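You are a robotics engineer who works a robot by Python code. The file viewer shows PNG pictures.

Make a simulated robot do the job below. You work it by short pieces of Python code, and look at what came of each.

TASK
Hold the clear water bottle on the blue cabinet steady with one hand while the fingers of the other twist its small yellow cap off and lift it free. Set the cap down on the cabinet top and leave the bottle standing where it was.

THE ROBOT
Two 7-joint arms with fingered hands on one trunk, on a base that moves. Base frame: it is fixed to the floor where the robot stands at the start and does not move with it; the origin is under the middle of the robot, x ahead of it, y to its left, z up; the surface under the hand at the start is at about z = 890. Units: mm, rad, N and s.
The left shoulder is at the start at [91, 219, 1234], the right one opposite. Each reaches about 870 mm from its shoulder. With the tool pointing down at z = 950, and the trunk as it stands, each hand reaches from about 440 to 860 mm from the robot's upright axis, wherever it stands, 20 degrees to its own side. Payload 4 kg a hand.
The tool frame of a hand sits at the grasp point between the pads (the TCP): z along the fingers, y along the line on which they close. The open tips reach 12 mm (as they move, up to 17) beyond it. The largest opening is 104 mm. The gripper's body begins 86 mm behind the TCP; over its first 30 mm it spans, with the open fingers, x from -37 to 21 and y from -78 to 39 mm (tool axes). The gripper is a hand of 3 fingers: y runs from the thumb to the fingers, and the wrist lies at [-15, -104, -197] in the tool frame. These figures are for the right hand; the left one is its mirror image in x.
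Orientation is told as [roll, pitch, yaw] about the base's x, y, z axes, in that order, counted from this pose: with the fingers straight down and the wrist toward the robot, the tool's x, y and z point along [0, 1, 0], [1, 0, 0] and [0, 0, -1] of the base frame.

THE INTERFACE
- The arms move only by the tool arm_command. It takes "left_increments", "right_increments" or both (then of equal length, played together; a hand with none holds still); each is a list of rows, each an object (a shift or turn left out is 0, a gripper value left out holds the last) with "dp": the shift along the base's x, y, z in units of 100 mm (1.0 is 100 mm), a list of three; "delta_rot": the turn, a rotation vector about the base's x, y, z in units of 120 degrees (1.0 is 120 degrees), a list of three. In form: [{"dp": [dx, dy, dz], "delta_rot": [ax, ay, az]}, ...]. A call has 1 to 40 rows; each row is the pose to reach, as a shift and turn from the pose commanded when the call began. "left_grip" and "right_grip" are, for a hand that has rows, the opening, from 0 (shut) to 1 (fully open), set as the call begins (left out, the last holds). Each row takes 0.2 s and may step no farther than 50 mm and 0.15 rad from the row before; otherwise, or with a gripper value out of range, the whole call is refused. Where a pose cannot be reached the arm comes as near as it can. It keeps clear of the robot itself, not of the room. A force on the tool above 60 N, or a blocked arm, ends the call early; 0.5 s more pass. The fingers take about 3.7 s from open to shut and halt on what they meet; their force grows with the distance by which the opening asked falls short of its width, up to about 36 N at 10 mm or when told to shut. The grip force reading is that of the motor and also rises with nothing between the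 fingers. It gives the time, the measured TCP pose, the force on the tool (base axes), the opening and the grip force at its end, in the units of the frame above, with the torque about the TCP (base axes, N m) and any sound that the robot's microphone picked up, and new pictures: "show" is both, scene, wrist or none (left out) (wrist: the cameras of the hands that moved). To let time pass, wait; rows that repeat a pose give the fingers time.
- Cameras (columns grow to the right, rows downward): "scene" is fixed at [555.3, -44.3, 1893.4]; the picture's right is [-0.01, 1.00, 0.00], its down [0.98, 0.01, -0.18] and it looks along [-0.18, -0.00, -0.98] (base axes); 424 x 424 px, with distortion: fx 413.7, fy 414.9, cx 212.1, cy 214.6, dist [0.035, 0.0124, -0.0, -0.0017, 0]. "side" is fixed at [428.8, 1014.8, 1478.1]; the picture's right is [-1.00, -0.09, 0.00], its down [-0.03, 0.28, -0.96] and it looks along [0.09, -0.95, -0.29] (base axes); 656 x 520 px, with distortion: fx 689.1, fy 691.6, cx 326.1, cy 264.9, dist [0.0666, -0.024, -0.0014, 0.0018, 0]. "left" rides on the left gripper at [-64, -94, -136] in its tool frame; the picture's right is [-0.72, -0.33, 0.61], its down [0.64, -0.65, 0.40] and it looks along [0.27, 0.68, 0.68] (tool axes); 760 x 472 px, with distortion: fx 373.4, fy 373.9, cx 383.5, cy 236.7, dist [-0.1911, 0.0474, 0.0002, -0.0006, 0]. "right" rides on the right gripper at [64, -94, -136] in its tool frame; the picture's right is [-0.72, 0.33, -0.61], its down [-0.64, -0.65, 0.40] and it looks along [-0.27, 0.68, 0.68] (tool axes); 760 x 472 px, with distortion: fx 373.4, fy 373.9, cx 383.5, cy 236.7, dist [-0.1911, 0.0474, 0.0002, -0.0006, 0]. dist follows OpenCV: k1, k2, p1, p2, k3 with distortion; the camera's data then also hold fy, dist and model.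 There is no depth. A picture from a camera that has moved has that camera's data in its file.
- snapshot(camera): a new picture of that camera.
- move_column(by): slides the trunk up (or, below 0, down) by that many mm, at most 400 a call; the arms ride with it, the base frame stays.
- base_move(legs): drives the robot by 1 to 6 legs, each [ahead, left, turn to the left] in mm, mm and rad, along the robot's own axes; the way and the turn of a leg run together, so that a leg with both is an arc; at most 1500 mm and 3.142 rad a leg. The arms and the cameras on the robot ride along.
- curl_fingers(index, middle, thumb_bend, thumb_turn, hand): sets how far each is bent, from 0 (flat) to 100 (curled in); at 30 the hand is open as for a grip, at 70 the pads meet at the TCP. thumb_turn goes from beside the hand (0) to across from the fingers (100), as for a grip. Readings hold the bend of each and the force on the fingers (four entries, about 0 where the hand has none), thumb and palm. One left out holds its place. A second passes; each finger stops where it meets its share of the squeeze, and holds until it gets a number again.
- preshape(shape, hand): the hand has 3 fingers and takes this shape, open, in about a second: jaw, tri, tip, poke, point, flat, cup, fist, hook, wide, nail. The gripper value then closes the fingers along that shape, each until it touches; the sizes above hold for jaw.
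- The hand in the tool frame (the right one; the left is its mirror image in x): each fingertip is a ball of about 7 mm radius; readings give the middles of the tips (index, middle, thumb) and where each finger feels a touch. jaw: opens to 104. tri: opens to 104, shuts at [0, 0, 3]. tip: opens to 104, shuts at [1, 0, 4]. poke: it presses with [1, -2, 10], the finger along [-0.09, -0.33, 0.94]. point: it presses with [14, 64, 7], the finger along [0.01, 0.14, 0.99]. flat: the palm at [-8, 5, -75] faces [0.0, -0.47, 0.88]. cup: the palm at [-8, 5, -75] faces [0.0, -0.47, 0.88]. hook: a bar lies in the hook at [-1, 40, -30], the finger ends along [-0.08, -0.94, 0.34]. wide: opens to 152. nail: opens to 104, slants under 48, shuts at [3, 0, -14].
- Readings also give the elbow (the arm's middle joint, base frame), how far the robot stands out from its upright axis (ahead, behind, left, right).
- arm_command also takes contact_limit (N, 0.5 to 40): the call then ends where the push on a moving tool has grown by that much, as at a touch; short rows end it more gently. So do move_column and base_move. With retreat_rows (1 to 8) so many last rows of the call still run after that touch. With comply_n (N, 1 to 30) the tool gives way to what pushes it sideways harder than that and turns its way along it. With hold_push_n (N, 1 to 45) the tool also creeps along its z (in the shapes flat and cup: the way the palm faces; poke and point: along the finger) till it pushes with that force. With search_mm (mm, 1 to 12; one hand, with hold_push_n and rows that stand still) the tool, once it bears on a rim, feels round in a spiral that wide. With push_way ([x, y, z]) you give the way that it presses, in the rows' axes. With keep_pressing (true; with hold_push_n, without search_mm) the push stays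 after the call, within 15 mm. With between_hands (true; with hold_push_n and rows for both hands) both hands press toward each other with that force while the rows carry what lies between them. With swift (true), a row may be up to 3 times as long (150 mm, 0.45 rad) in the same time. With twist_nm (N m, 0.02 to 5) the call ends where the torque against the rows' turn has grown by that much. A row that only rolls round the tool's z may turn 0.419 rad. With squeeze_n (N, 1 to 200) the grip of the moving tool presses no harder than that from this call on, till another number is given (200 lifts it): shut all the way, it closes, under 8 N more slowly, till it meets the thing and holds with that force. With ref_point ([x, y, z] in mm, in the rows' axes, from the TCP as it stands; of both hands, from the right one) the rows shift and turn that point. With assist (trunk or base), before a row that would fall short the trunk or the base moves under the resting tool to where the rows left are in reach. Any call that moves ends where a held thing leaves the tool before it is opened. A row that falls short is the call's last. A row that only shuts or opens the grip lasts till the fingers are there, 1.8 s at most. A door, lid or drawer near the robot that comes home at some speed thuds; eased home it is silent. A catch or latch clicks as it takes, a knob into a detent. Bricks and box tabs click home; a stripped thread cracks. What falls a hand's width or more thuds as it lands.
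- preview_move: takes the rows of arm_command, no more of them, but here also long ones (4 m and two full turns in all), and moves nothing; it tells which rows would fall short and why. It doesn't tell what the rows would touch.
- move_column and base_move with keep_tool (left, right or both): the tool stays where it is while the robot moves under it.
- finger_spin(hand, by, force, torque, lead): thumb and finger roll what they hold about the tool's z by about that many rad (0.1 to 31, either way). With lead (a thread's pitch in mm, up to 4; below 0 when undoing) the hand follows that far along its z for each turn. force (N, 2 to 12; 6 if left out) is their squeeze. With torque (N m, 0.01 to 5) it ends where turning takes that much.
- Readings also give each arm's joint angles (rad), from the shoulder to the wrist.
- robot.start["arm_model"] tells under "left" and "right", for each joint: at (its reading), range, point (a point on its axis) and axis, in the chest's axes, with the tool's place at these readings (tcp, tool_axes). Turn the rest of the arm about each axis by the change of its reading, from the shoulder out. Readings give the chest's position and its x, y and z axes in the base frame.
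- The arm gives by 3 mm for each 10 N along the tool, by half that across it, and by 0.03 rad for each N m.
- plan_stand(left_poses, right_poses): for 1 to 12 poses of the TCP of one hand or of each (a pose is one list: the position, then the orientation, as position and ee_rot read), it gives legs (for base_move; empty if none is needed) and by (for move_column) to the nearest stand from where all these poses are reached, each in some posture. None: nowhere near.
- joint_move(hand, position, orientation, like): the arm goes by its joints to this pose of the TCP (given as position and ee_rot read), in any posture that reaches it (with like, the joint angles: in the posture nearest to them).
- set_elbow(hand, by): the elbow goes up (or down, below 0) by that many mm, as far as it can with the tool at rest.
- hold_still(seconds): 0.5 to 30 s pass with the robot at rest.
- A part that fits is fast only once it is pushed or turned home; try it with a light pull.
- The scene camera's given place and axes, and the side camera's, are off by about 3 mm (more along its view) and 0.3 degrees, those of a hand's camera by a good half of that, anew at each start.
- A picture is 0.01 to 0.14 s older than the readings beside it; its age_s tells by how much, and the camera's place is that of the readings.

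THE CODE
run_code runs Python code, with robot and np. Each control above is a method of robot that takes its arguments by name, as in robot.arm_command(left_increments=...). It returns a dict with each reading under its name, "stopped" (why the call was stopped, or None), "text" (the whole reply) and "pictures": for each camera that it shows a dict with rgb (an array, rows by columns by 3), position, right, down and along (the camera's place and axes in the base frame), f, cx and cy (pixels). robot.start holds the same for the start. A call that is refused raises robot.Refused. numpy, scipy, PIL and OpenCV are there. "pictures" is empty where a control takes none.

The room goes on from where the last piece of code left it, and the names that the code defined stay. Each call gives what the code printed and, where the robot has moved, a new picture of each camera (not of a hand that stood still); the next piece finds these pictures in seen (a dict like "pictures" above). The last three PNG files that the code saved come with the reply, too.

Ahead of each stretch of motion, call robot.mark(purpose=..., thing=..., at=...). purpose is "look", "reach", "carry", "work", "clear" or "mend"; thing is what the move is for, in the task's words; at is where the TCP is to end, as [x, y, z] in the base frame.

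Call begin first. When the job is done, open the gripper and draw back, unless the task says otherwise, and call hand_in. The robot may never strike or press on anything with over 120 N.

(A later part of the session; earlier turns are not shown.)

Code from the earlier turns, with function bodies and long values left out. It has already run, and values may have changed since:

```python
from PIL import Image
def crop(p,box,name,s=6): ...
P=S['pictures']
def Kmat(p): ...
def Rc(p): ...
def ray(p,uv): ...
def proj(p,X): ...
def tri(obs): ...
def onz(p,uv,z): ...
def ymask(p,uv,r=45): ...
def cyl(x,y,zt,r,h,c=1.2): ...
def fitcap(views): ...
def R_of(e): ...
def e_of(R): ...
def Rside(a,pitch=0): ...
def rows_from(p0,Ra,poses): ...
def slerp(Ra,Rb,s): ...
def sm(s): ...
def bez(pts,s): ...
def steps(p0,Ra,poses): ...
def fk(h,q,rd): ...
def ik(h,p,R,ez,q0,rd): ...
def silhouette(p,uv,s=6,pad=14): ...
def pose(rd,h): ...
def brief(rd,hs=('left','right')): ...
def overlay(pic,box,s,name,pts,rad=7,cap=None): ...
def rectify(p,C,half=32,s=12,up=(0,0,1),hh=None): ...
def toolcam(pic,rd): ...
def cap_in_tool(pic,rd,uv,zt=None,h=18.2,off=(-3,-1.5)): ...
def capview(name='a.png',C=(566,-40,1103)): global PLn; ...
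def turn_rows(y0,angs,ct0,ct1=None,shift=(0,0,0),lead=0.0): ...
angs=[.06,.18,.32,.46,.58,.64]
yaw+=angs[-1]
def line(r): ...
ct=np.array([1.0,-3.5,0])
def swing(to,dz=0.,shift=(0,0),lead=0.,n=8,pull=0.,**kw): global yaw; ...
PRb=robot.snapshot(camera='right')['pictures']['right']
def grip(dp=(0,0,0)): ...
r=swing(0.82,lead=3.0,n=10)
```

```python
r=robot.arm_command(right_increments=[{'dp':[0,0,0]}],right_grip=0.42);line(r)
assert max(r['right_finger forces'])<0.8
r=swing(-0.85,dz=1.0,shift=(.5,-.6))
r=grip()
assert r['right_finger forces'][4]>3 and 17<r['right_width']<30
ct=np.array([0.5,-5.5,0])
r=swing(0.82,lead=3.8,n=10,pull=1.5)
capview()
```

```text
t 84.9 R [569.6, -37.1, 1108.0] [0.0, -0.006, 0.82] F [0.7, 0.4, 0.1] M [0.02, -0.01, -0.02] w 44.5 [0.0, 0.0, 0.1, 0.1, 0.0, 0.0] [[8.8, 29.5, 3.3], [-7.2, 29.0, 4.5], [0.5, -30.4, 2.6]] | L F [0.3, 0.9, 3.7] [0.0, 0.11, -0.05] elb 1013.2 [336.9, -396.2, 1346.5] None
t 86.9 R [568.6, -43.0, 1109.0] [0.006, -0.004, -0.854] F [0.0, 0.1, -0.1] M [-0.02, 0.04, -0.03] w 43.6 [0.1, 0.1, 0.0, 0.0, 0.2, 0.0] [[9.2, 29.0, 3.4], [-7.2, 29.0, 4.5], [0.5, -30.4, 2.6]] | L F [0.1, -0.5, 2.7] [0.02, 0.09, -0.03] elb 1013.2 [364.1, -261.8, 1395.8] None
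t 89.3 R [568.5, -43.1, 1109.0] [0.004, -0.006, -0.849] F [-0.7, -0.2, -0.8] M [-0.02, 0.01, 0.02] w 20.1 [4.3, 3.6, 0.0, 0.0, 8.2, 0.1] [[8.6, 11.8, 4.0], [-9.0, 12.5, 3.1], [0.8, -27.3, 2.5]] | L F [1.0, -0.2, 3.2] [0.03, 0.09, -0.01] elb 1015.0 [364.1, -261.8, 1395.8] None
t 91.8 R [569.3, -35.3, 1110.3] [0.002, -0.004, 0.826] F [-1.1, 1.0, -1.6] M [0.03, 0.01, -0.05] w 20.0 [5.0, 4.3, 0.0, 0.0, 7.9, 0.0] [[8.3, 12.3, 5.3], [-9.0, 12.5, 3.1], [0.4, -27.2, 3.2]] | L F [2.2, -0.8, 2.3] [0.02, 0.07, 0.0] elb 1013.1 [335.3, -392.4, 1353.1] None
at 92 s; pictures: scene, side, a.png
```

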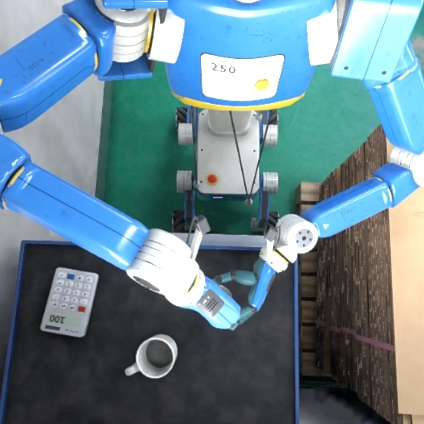

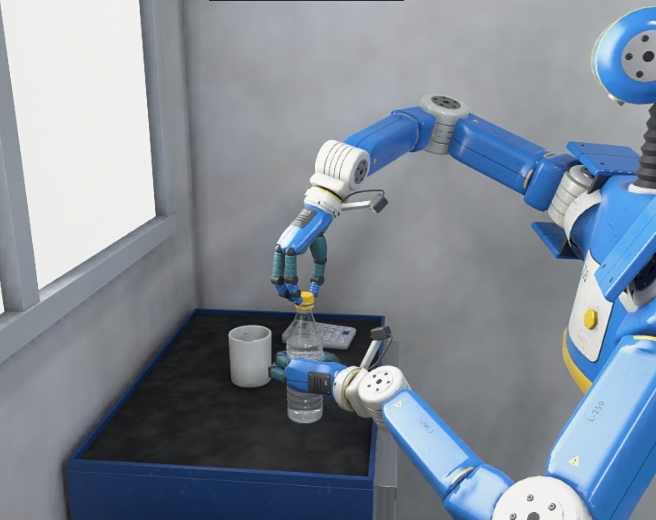

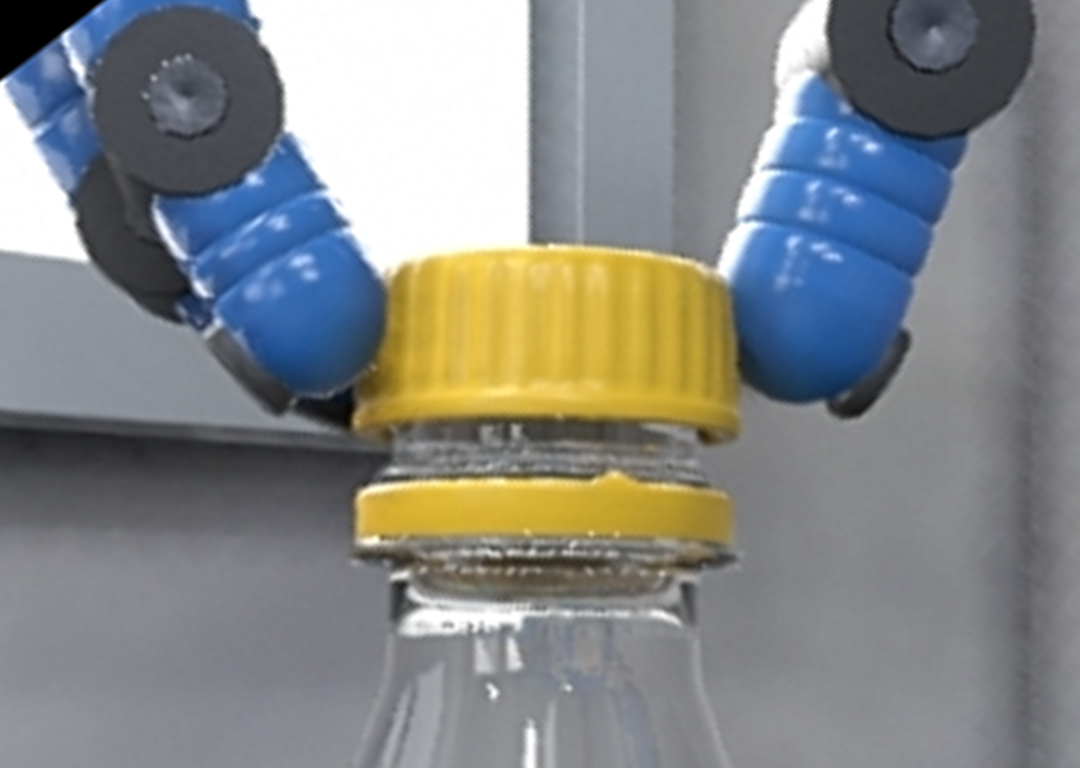

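```python
def gap(p):
    im=rectify(p,(566,-40,1103),half=45,hh=32).astype(float);y=(im[...,0]+im[...,1])/2-im[...,2]
    cols=np.nonzero((y>70).sum(0)>20)[0];c=int((cols[0]+cols[-1])/2)
    pr=y[:,c-15:c+15].mean(1)>70;e=np.nonzero(np.diff(pr.astype(int)))[0];return e,(e[-2]-e[1])/12.4
print(gap(PLn))
def stroke():
    global r
    r=robot.arm_command(right_increments=[{'dp':[0,0,0]}],right_grip=0.42);line(r)
    assert max(r['right_finger forces'])<0.8
    r=swing(-0.85,dz=-1.5)
    r=grip()
    assert r['right_finger forces'][4]>3 and 17<r['right_width']<30
    r=swing(0.82,lead=4.0,n=10,pull=1.5)
    capview();print(gap(PLn))
stroke()
```

```text
(array([247, 415, 479, 533]), np.float64(5.161290322580645))
t 92.9 R [569.8, -35.6, 1111.5] [0.0, -0.003, 0.824] F [-0.4, 0.1, -1.1] M [0.0, 0.0, 0.03] w 45.1 [0.1, 0.0, 0.0, 0.0, 0.0, 0.0] [[9.0, 30.0, 4.4], [-10.4, 29.3, 3.6], [0.3, -32.2, 3.4]] | L F [-0.1, 0.5, 2.7] [0.04, 0.12, 0.02] elb 1013.1 [335.3, -392.4, 1353.1] None
t 95.0 R [568.7, -42.2, 1109.1] [0.002, 0.0, -0.846] F [-0.4, -0.4, 0.4] M [-0.02, -0.04, -0.02] w 44.5 [0.0, 0.0, 0.0, 0.0, 0.0, 0.1] [[9.0, 28.4, 4.3], [-10.4, 29.3, 3.6], [0.6, -29.3, 3.6]] | L F [0.4, -0.6, 2.1] [0.06, 0.05, -0.02] elb 1013.1 [367.6, -261.1, 1396.8] None
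t 97.8 R [568.9, -42.4, 1108.7] [0.001, 0.0, -0.846] F [-0.5, -0.5, -0.7] M [-0.03, 0.03, 0.01] w 19.9 [3.6, 4.7, 0.1, 0.1, 7.3, 0.0] [[8.8, 12.1, 4.4], [-9.1, 11.8, 5.1], [0.1, -27.8, 3.4]] | L F [0.1, 0.2, 3.0] [-0.02, 0.0, 0.0] elb 1013.1 [367.6, -261.1, 1396.8] None
t 100.2 R [569.6, -35.2, 1113.0] [0.002, -0.005, 0.824] F [0.1, 1.7, -0.1] M [0.0, 0.01, -0.01] w 19.9 [4.3, 4.8, 0.1, 0.0, 8.1, 0.1] [[9.5, 11.1, 4.3], [-9.2, 10.6, 5.2], [-0.7, -28.8, 3.2]] | L F [-0.8, 0.2, 2.7] [0.02, 0.01, -0.02] elb 1013.1 [333.5, -391.0, 1352.6] None
(array([168, 330, 476, 529]), np.float64(11.774193548387096))
at 100 s; pictures: scene, side, a.png
```

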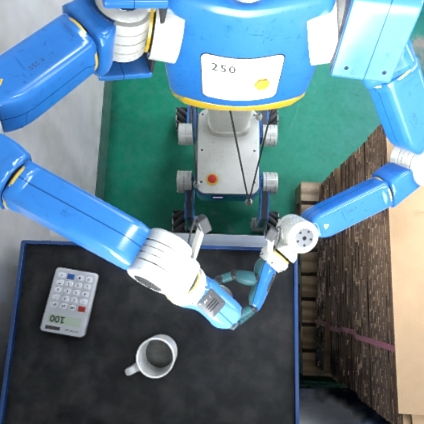

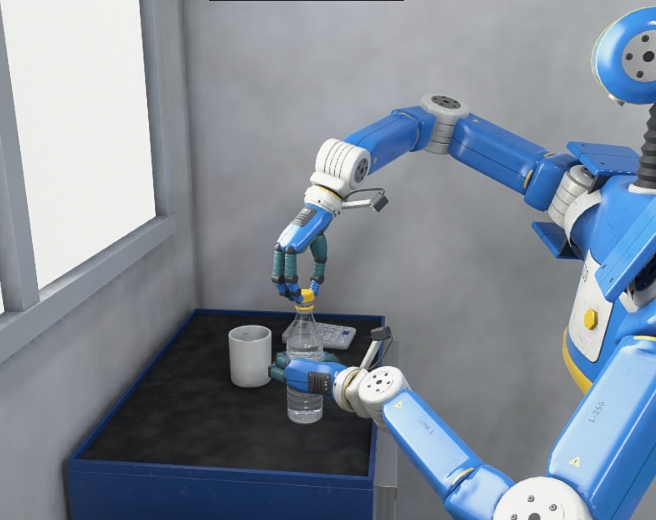

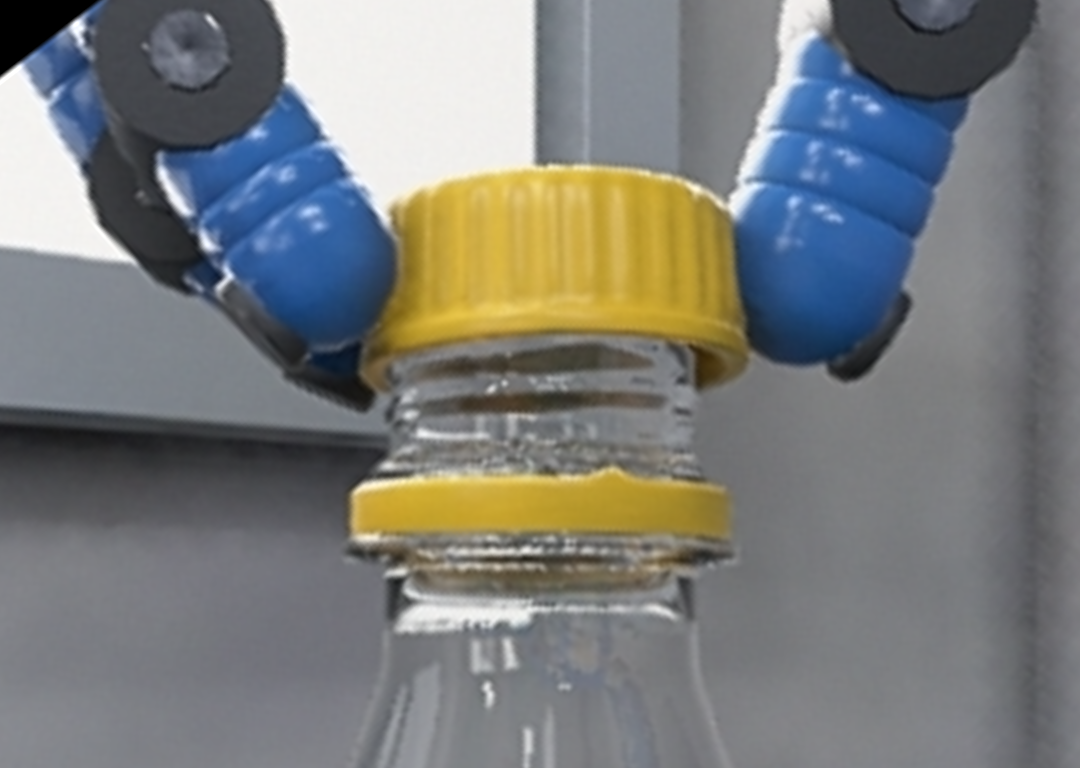

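```python
robot.mark(purpose="carry",thing="small yellow cap",at=[548.,-165.,903.])
r=robot.arm_command(right_increments=[{'dp':[.005,.005,z/100]} for z in (2,6,12,20,28)]);line(r);print(r.get('right_touch'))
capview(C=(566,-40,1125))
```

```text
t 101.9 R [569.8, -33.5, 1140.7] [0.002, -0.001, 0.822] F [0.0, 0.5, -0.2] M [0.02, -0.01, 0.02] w 20.0 [4.2, 4.9, 0.1, 0.0, 8.2, 0.0] [[9.5, 11.1, 4.3], [-9.2, 10.6, 5.2], [-0.4, -28.2, 3.4]] | L F [1.2, 0.2, 2.8] [-0.01, 0.07, -0.01] elb 1013.1 [329.2, -390.8, 1362.7] None
[[6.1, 7.0, 3.0], [-6.2, 6.6, 3.2], [-0.1, -24.0, 1.9]]
at 102 s; pictures: scene, right, side, a.png
```

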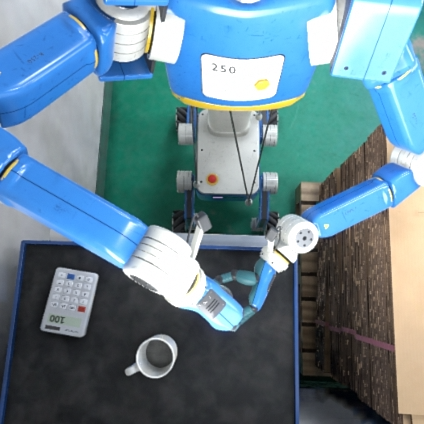

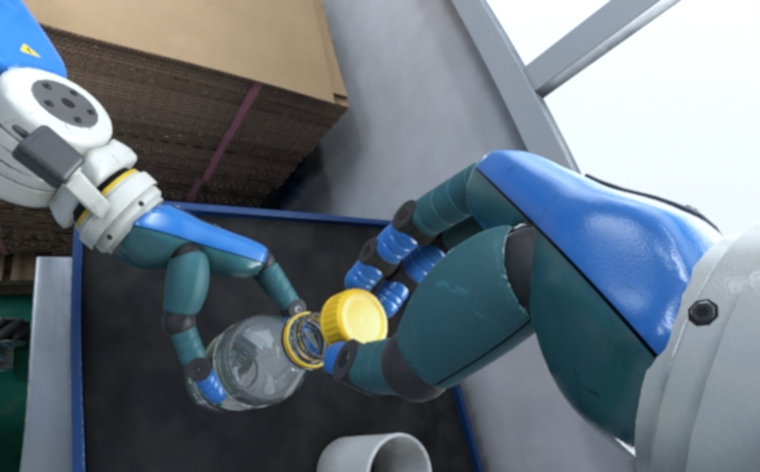

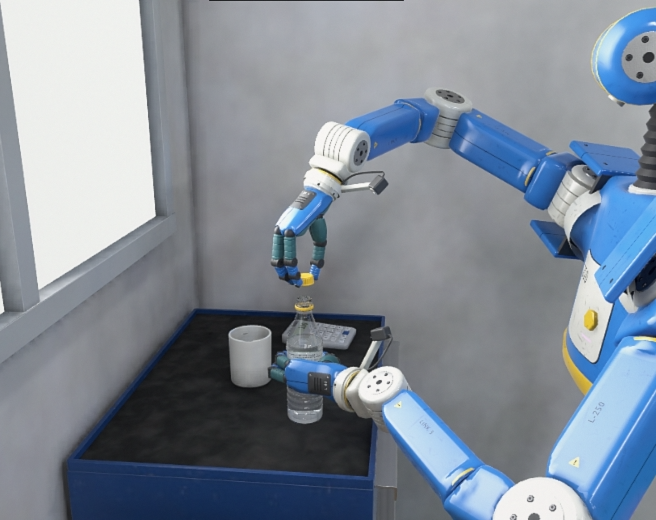

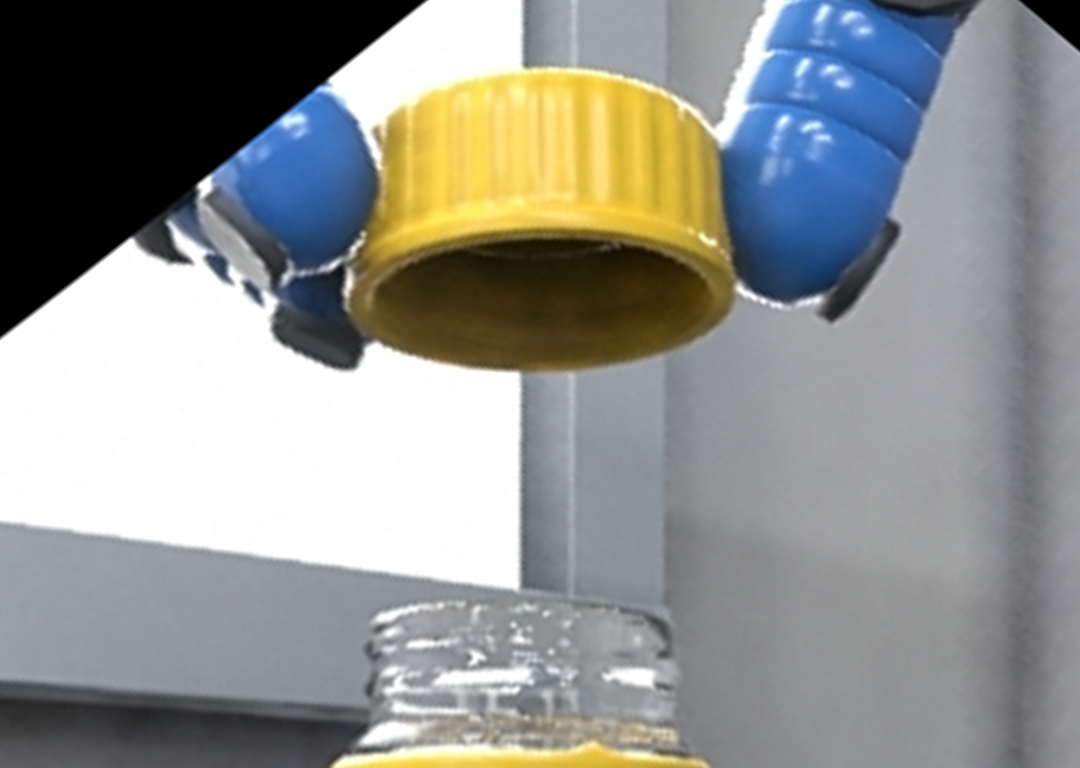

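```python
p0,Ra=pose(r,'right');Rg=R_of([0,0,0.]);E=np.array([550,-160,922.])
ctrl=[p0,p0+[-8,-85,12],E+[0,-8,200],E];N=16
ps=[(bez(ctrl,sm(i/N)),slerp(Ra,Rg,sm(i/10))) for i in range(1,N+1)]
print(steps(p0,Ra,ps))
q=np.array(r['right_joint angles']);worst=0
for p_,R_ in ps[1::2]:
    w=p_+R_@[-15,-104,-197];q,e=ik('right',p_,R_,(w[2]+1230)/2,q,r);print(p_,e);worst=min(worst,e[1])
rows=rows_from(p0,Ra,ps);pv=robot.preview_move(right_increments=rows);print(pv['text'])
assert worst>-470 and 'every row is in reach' in pv['text']
robot.mark(purpose="carry",thing="small yellow cap",at=[550.,-160.,904.])
r=robot.arm_command(right_increments=rows);line(r)
if r['stopped'] is None:
    r=robot.arm_command(right_increments=[{'dp':[0,0,-z/100]} for z in [3,6,8.5]+list(map(float,np.arange(10,27,1.5)))],contact_limit=2.5);line(r)
brief(r,['right'])
```

```text
(np.float64(31.745945722480574), 0.12165657248519)
[ 568.75  -44.26 1142.  ] [ 347.84 -402.79 1284.44]
[ 565.83  -70.66 1142.71] [ 336.63 -417.44 1284.82]
[ 561.56 -102.82 1135.26] [ 325.25 -431.69 1281.11]
[ 556.9  -131.62 1110.85] [ 316.5  -443.42 1268.92]
[ 553.05 -151.02 1065.01] [ 307.9  -454.62 1246.  ]
[ 550.8  -159.62 1003.83] [ 301.29 -461.15 1215.42]
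[ 550.06 -160.71  946.85] [ 300.31 -459.26 1186.93]
[ 550. -160.  922.] [ 300.74 -456.64 1174.5 ]
every row is in reach
right fingertips at the last pose, as now bent (base frame): [[561.0, -152.0, 918.0], [561.0, -170.0, 917.0], [522.0, -161.0, 919.0]]
t 105.7 R [548.7, -160.9, 920.9] [0.0, 0.002, 0.003] F [-0.3, 0.2, 1.1] M [0.02, 0.03, 0.02] w 20.0 [4.2, 5.7, 0.0, 0.0, 8.7, 0.0] [[9.5, 11.1, 4.3], [-8.1, 11.0, 3.5], [-0.4, -28.2, 3.4]] | L F [0.4, 0.6, 2.0] [-0.02, 0.04, -0.02] elb 1015.1 [331.9, -424.2, 1289.7] None
t 108.7 R [548.9, -160.8, 902.2] [0.0, 0.002, 0.003] F [-0.8, -0.2, 1.4] M [0.03, -0.05, 0.02] w 20.0 [4.2, 5.5, 0.1, 0.0, 7.8, 0.0] [[8.8, 11.5, 4.5], [-8.8, 11.0, 3.4], [-0.4, -28.2, 3.4]] | L F [0.4, -0.8, 2.5] [0.03, 0.07, -0.02] elb 1015.1 [333.9, -426.2, 1276.4] stopped in row 13 (right hand): the force on the tool changed by as much as was asked; the commanded pose now lies on the row's line, as far along as the tool got
t: 108.7
right_position: [548.9, -160.8, 902.2]
right_ee_rot: [0.0, 0.002, 0.003]
right_ft_force: [-0.8, -0.2, 1.4]
right_moment: [0.03, -0.05, 0.02]
right_width: 20.0
right_finger_force: 7.7
right_shape: tri
right_bend: [66.0, 67.0, 55.0, 100.0]
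right_finger forces: [4.2, 5.5, 0.1, 0.0, 7.8, 0.0]
right_fingertips: [[8.8, 11.5, 4.5], [-8.8, 11.0, 3.4], [-0.4, -28.2, 3.4]]
right_touch: [[7.5, 8.1, 5.5], [-7.3, 7.0, 4.8], [-0.2, -22.4, 2.1]]
right_joint angles: [1.532, 1.091, -1.887, 2.068, -2.459, 0.948, -1.412]
right_elbow: [333.9, -426.2, 1276.4]
right joints allow a turn about the tool's z of: [5.236, -1.745]
stands out: [624.0, 305.0, 476.0, 500.0]
chest position: [2.4, -0.1, 1214.6]
stops so far: 1
stopped in row 13 (right hand): the force on the tool changed by as much as was asked; the commanded pose now lies on the row's line, as far along as the tool got
at 109 s; pictures: scene, right, side
```

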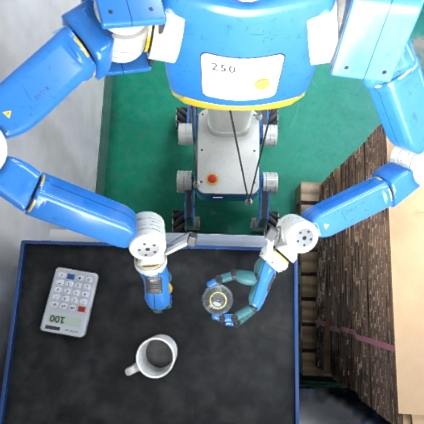

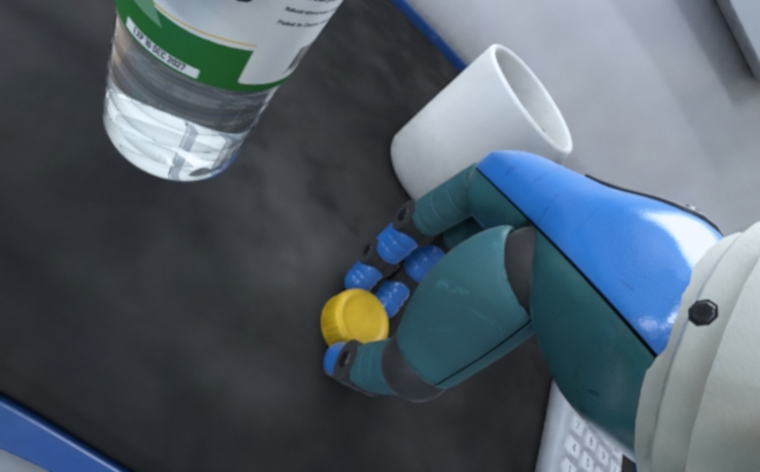

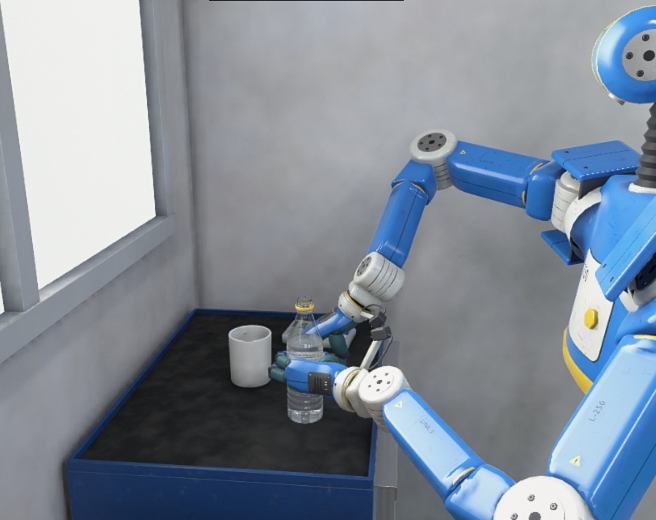

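```python
robot.mark(purpose="clear",thing="small yellow cap",at=[540.,-165.,1150.])
r=robot.arm_command(right_increments=[{'dp':[0,0,0]}],right_grip=0.48);line(r)
assert r['right_width']>40
N=11
r=robot.arm_command(right_increments=[{'dp':[float(-.09*sm(i/N)**2),float(-.04*sm(i/N)**2),float(2.48*sm(i/N))]} for i in range(1,N+1)]);line(r)
robot.mark(purpose="clear",thing="clear water bottle",at=[540.,85.,1130.])
r=robot.arm_command(left_increments=[{'dp':[0,0,0]}],left_grip=1.0)
brief(r,['left'])
```

```text
t 110.7 R [549.0, -161.1, 902.1] [0.0, 0.002, 0.003] F [-0.8, -0.3, 0.7] M [0.01, 0.0, 0.04] w 44.2 [1.0, 0.1, 0.0, 0.0, 0.0, 0.1] [[9.1, 29.8, 4.6], [-8.6, 29.8, 3.8], [-0.4, -28.2, 3.4]] | L F [1.1, -0.7, 2.3] [0.02, -0.03, -0.04] elb 1014.5 [333.9, -426.2, 1276.4] None
t 113.6 R [541.5, -165.5, 1150.5] [0.0, 0.002, 0.003] F [0.3, -0.3, 0.5] M [-0.03, -0.02, 0.0] w 50.0 [0.0, 0.1, 0.0, 0.0, 0.0, 0.1] [[9.1, 32.4, 4.3], [-9.0, 32.1, 2.8], [-1.0, -32.8, 3.9]] | L F [0.0, -0.4, 2.8] [-0.03, 0.03, 0.01] elb 1014.5 [256.7, -445.4, 1390.1] None
t: 114.9
left_position: [564.5, -44.1, 994.4]
left_ee_rot: [-1.401, 0.017, 0.206]
left_ft_force: [0.1, -0.9, 0.3]
left_mean force: [0.27, -0.05, 1.07]
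left_moment: [-0.03, -0.01, 0.01]
left_width: 101.6
left_finger_force: 0.0
left_shape: jaw
left_bend: [30.0, 30.0, 30.0, 97.0]
left_finger forces: [0.0, 0.0, 0.0, 0.0, 0.0, 0.0]
left_fingertips: [[-5.8, 59.0, 2.1], [11.0, 58.3, 4.2], [-0.1, -59.6, 2.1]]
left_joint angles: [0.548, 0.723, -0.92, 1.958, -0.188, -0.436, 2.552]
left_elbow: [254.7, 401.8, 1013.8]
left joints allow a turn about the tool's z of: [6.283, -2.967]
stands out: [636.0, 305.0, 476.0, 521.0]
chest position: [2.8, -0.5, 1214.4]
stops so far: 1
at 115 s; pictures: scene, right, left, side
```

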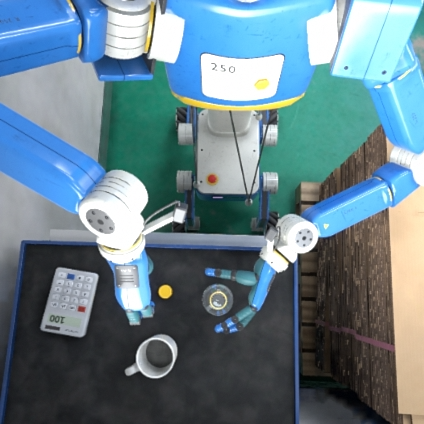

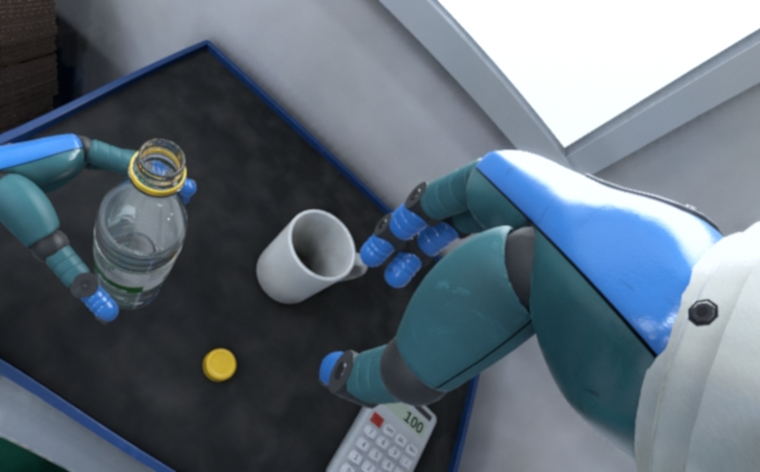

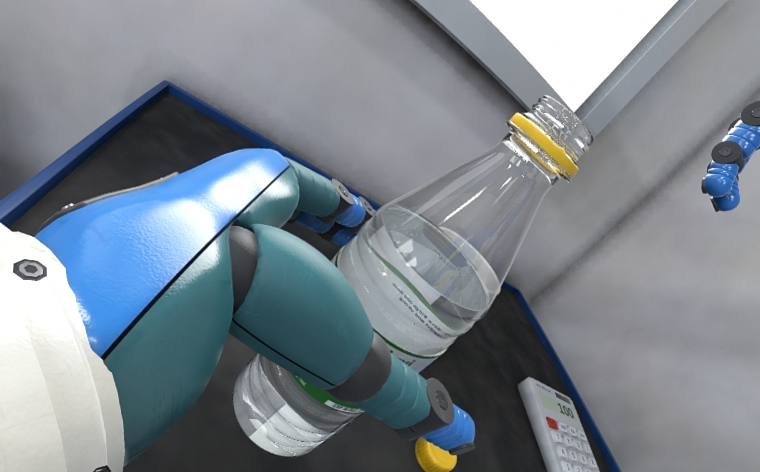

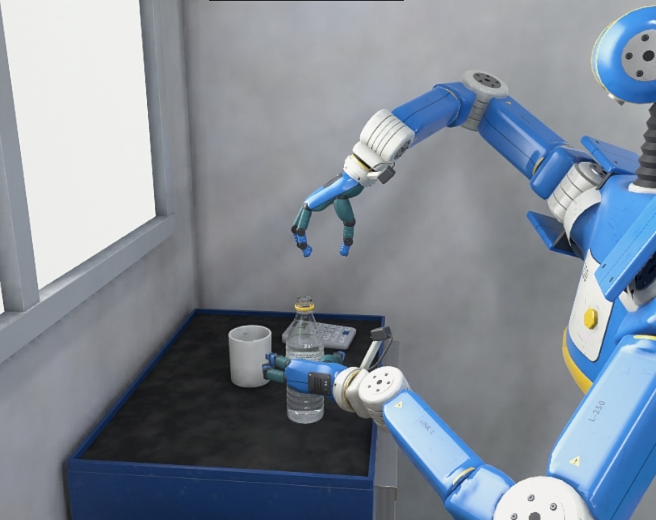

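```python
p0,Ra=pose(r,'left');back=-Rside(-78,0)[:,2];Rg=Rside(-78,38)
E=p0+140*back+[0,0,180];ctrl=[p0,p0+20*back+[0,0,75],p0+80*back+[0,0,150],E];N=12
ps=[(bez(ctrl,sm(i/N)),slerp(Ra,Rg,sm(i/10))) for i in range(1,N+1)]
Bn=np.array([565,-37.])
for p_,R_ in ps:
    T=p_+np.array(r['left_fingertips']+[[-24,5,-75],[0,-35,-75]])@R_.T;print(p_,np.linalg.norm(T[:,:2]-Bn,axis=1),p_+R_@[15,-104,-197])
rows=rows_from(p0,Ra,ps);pv=robot.preview_move(left_increments=rows);print(pv['text'])
assert 'every row is in reach' in pv['text']
robot.mark(purpose="clear",thing="clear water bottle",at=[float(v) for v in E])
r=robot.arm_command(left_increments=rows,left_grip=1.0)
brief(r,['left'])
PF=robot.snapshot(camera='scene')['pictures']['scene'];PFs=robot.snapshot(camera='side')['pictures']['side']
Image.fromarray(np.hstack([P['side']['rgb'][280:430,220:365],PFs['rgb'][280:430,220:365]])).resize((290*5,150*5),Image.BICUBIC).save('a.png')
Image.fromarray(np.vstack([P['scene']['rgb'][255:390,30:260],PF['rgb'][255:390,30:260]])).resize((230*4,270*4),Image.BICUBIC).save('b.png')
```

```text
[564.24 -42.9  998.83] [57.8  56.68 62.02 63.84 77.38] [ 422.59  128.15 1021.77]
[ 563.44  -39.12 1011.05] [57.34 56.26 61.68 66.25 80.29] [ 421.97  130.95 1041.21]
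[ 561.97  -32.21 1029.38] [57.11 56.32 61.66 71.   85.71] [ 420.85  135.94 1070.11]
[ 559.73  -21.68 1051.95] [58.34 58.37 63.18 78.7  94.15] [ 419.18  143.38 1105.34]
[ 556.72   -7.5  1076.64] [ 62.83  64.28  67.91  89.52 105.75] [ 416.95  153.25 1143.53]
[ 553.06    9.7  1101.28] [ 71.79  75.01  77.02 103.12 120.11] [ 414.24  165.17 1181.31]
[ 549.03   28.69 1123.84] [ 84.79  89.69  90.07 118.62 136.32] [ 411.22  178.5  1215.58]
[ 544.95   47.88 1142.78] [100.   106.23 105.29 134.83 153.09] [ 408.08  192.44 1243.85]
[ 541.21   65.48 1157.21] [115.13 122.25 120.39 150.44 169.01] [ 405.02  206.21 1264.45]
[ 538.16   79.81 1167.01] [128.02 135.56 133.21 164.2  182.72] [ 402.24  219.07 1276.48]
[ 536.13   89.38 1172.58] [136.84 144.51 141.95 173.97 192.3 ] [ 400.21  228.63 1282.04]
[ 535.39   92.84 1174.4 ] [140.07 147.78 145.15 177.51 195.78] [ 399.47  232.1  1283.87]
every row is in reach
left fingertips at the last pose, as now bent (base frame): [[595.0, 98.0, 1177.0], [593.0, 108.0, 1163.0], [477.0, 78.0, 1174.0]]
t: 118.4
left_position: [535.7, 92.4, 1175.5]
left_ee_rot: [-0.913, 0.002, 0.211]
left_ft_force: [-0.9, 0.0, 0.5]
left_moment: [-0.02, 0.02, -0.03]
left_width: 101.7
left_finger_force: 0.1
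left_shape: jaw
left_bend: [31.0, 30.0, 30.0, 97.0]
left_finger forces: [0.1, 0.0, 0.0, 0.0, 0.1, 0.0]
left_fingertips: [[-5.8, 59.0, 2.1], [11.0, 58.3, 4.2], [-0.1, -59.6, 2.1]]
left_joint angles: [1.307, 1.51, -1.103, 2.314, 1.04, -0.67, 2.03]
left_elbow: [228.2, 503.2, 1294.6]
left joints allow a turn about the tool's z of: [6.283, -2.443]
stands out: [608.0, 305.0, 574.0, 520.0]
chest position: [3.0, -0.1, 1213.1]
stops so far: 1
at 118 s; pictures: scene, left, side, a.png, b.png
```

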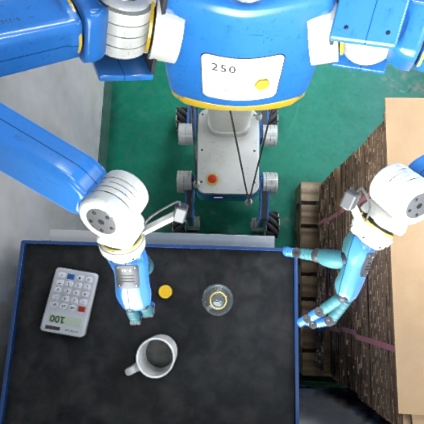

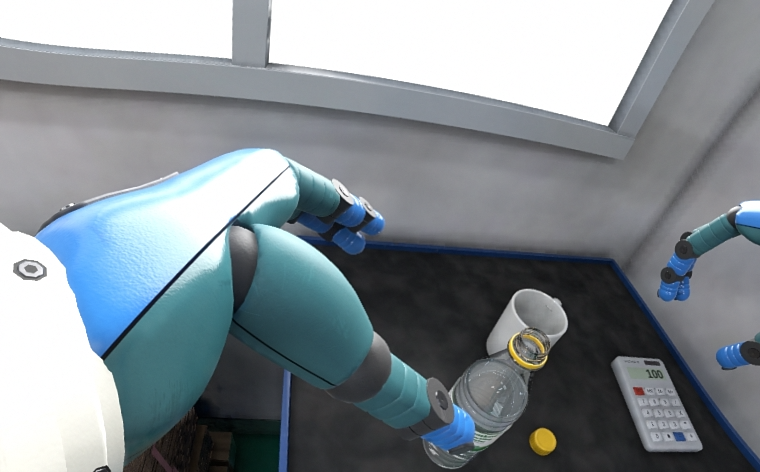

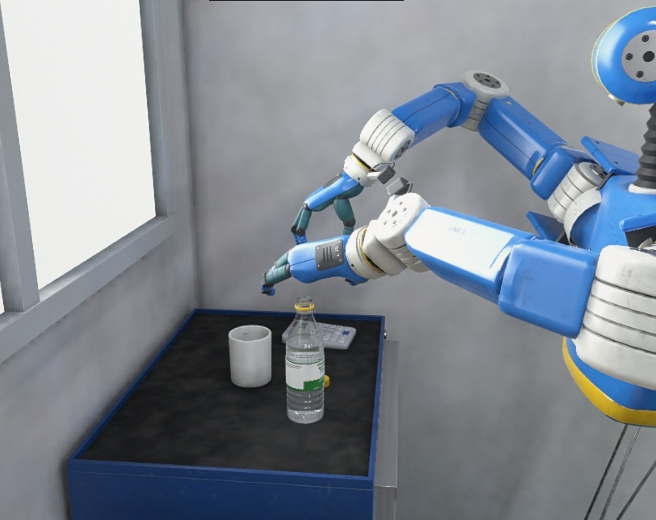

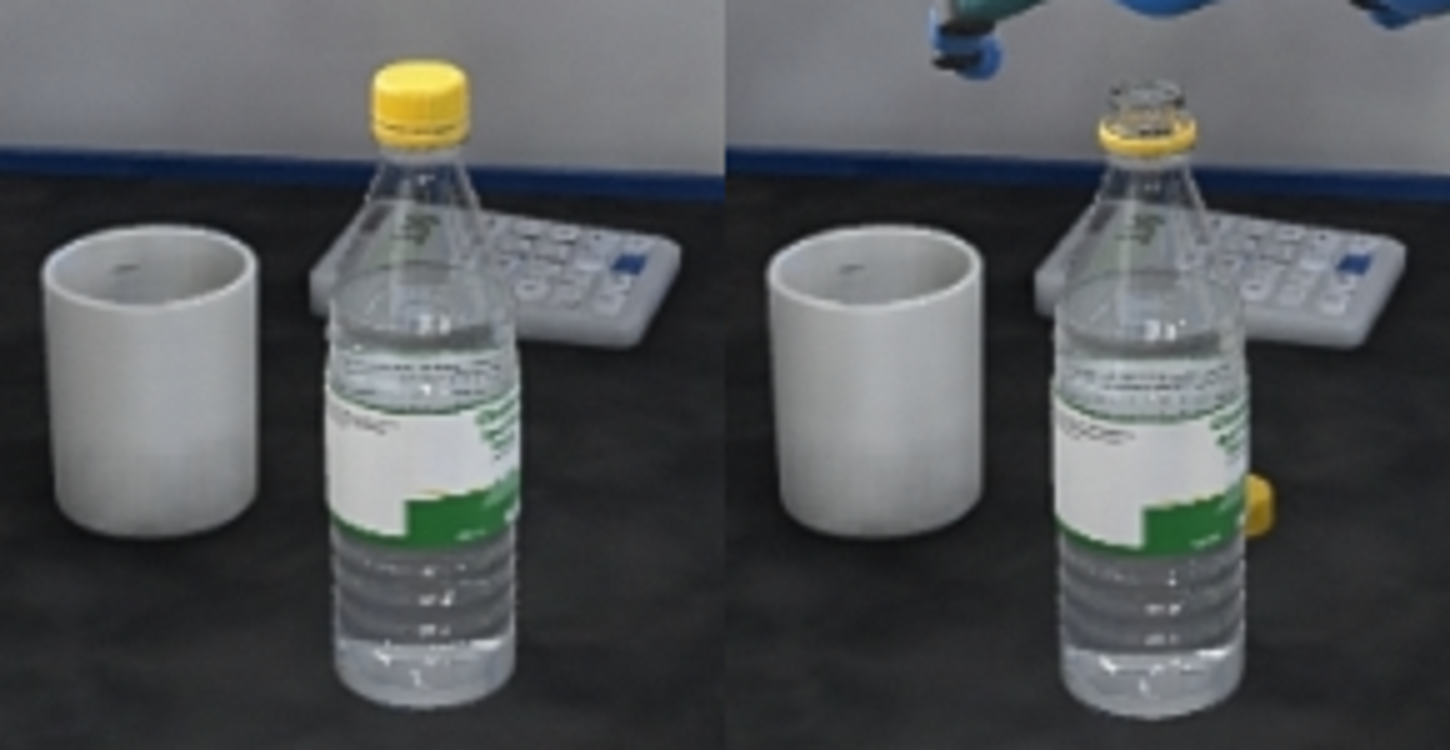

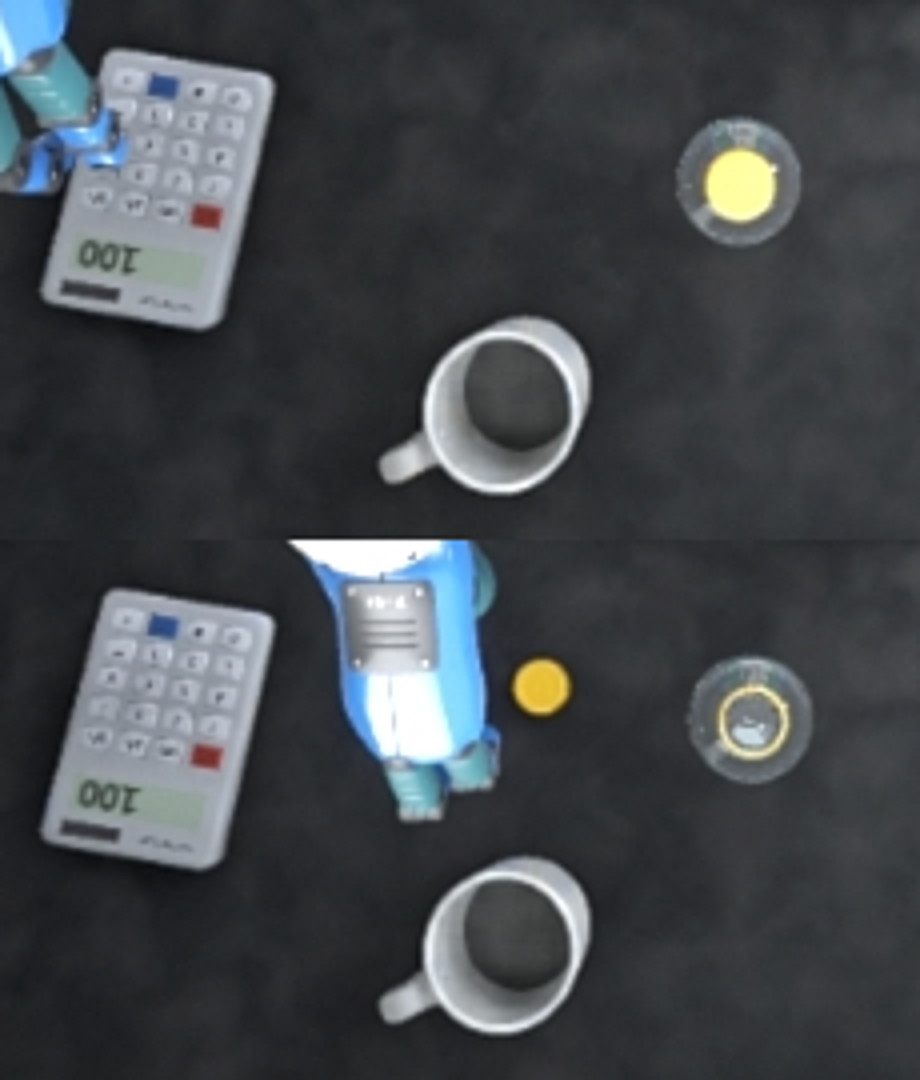

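Request:
hand_in()

```text
Handed in.
```

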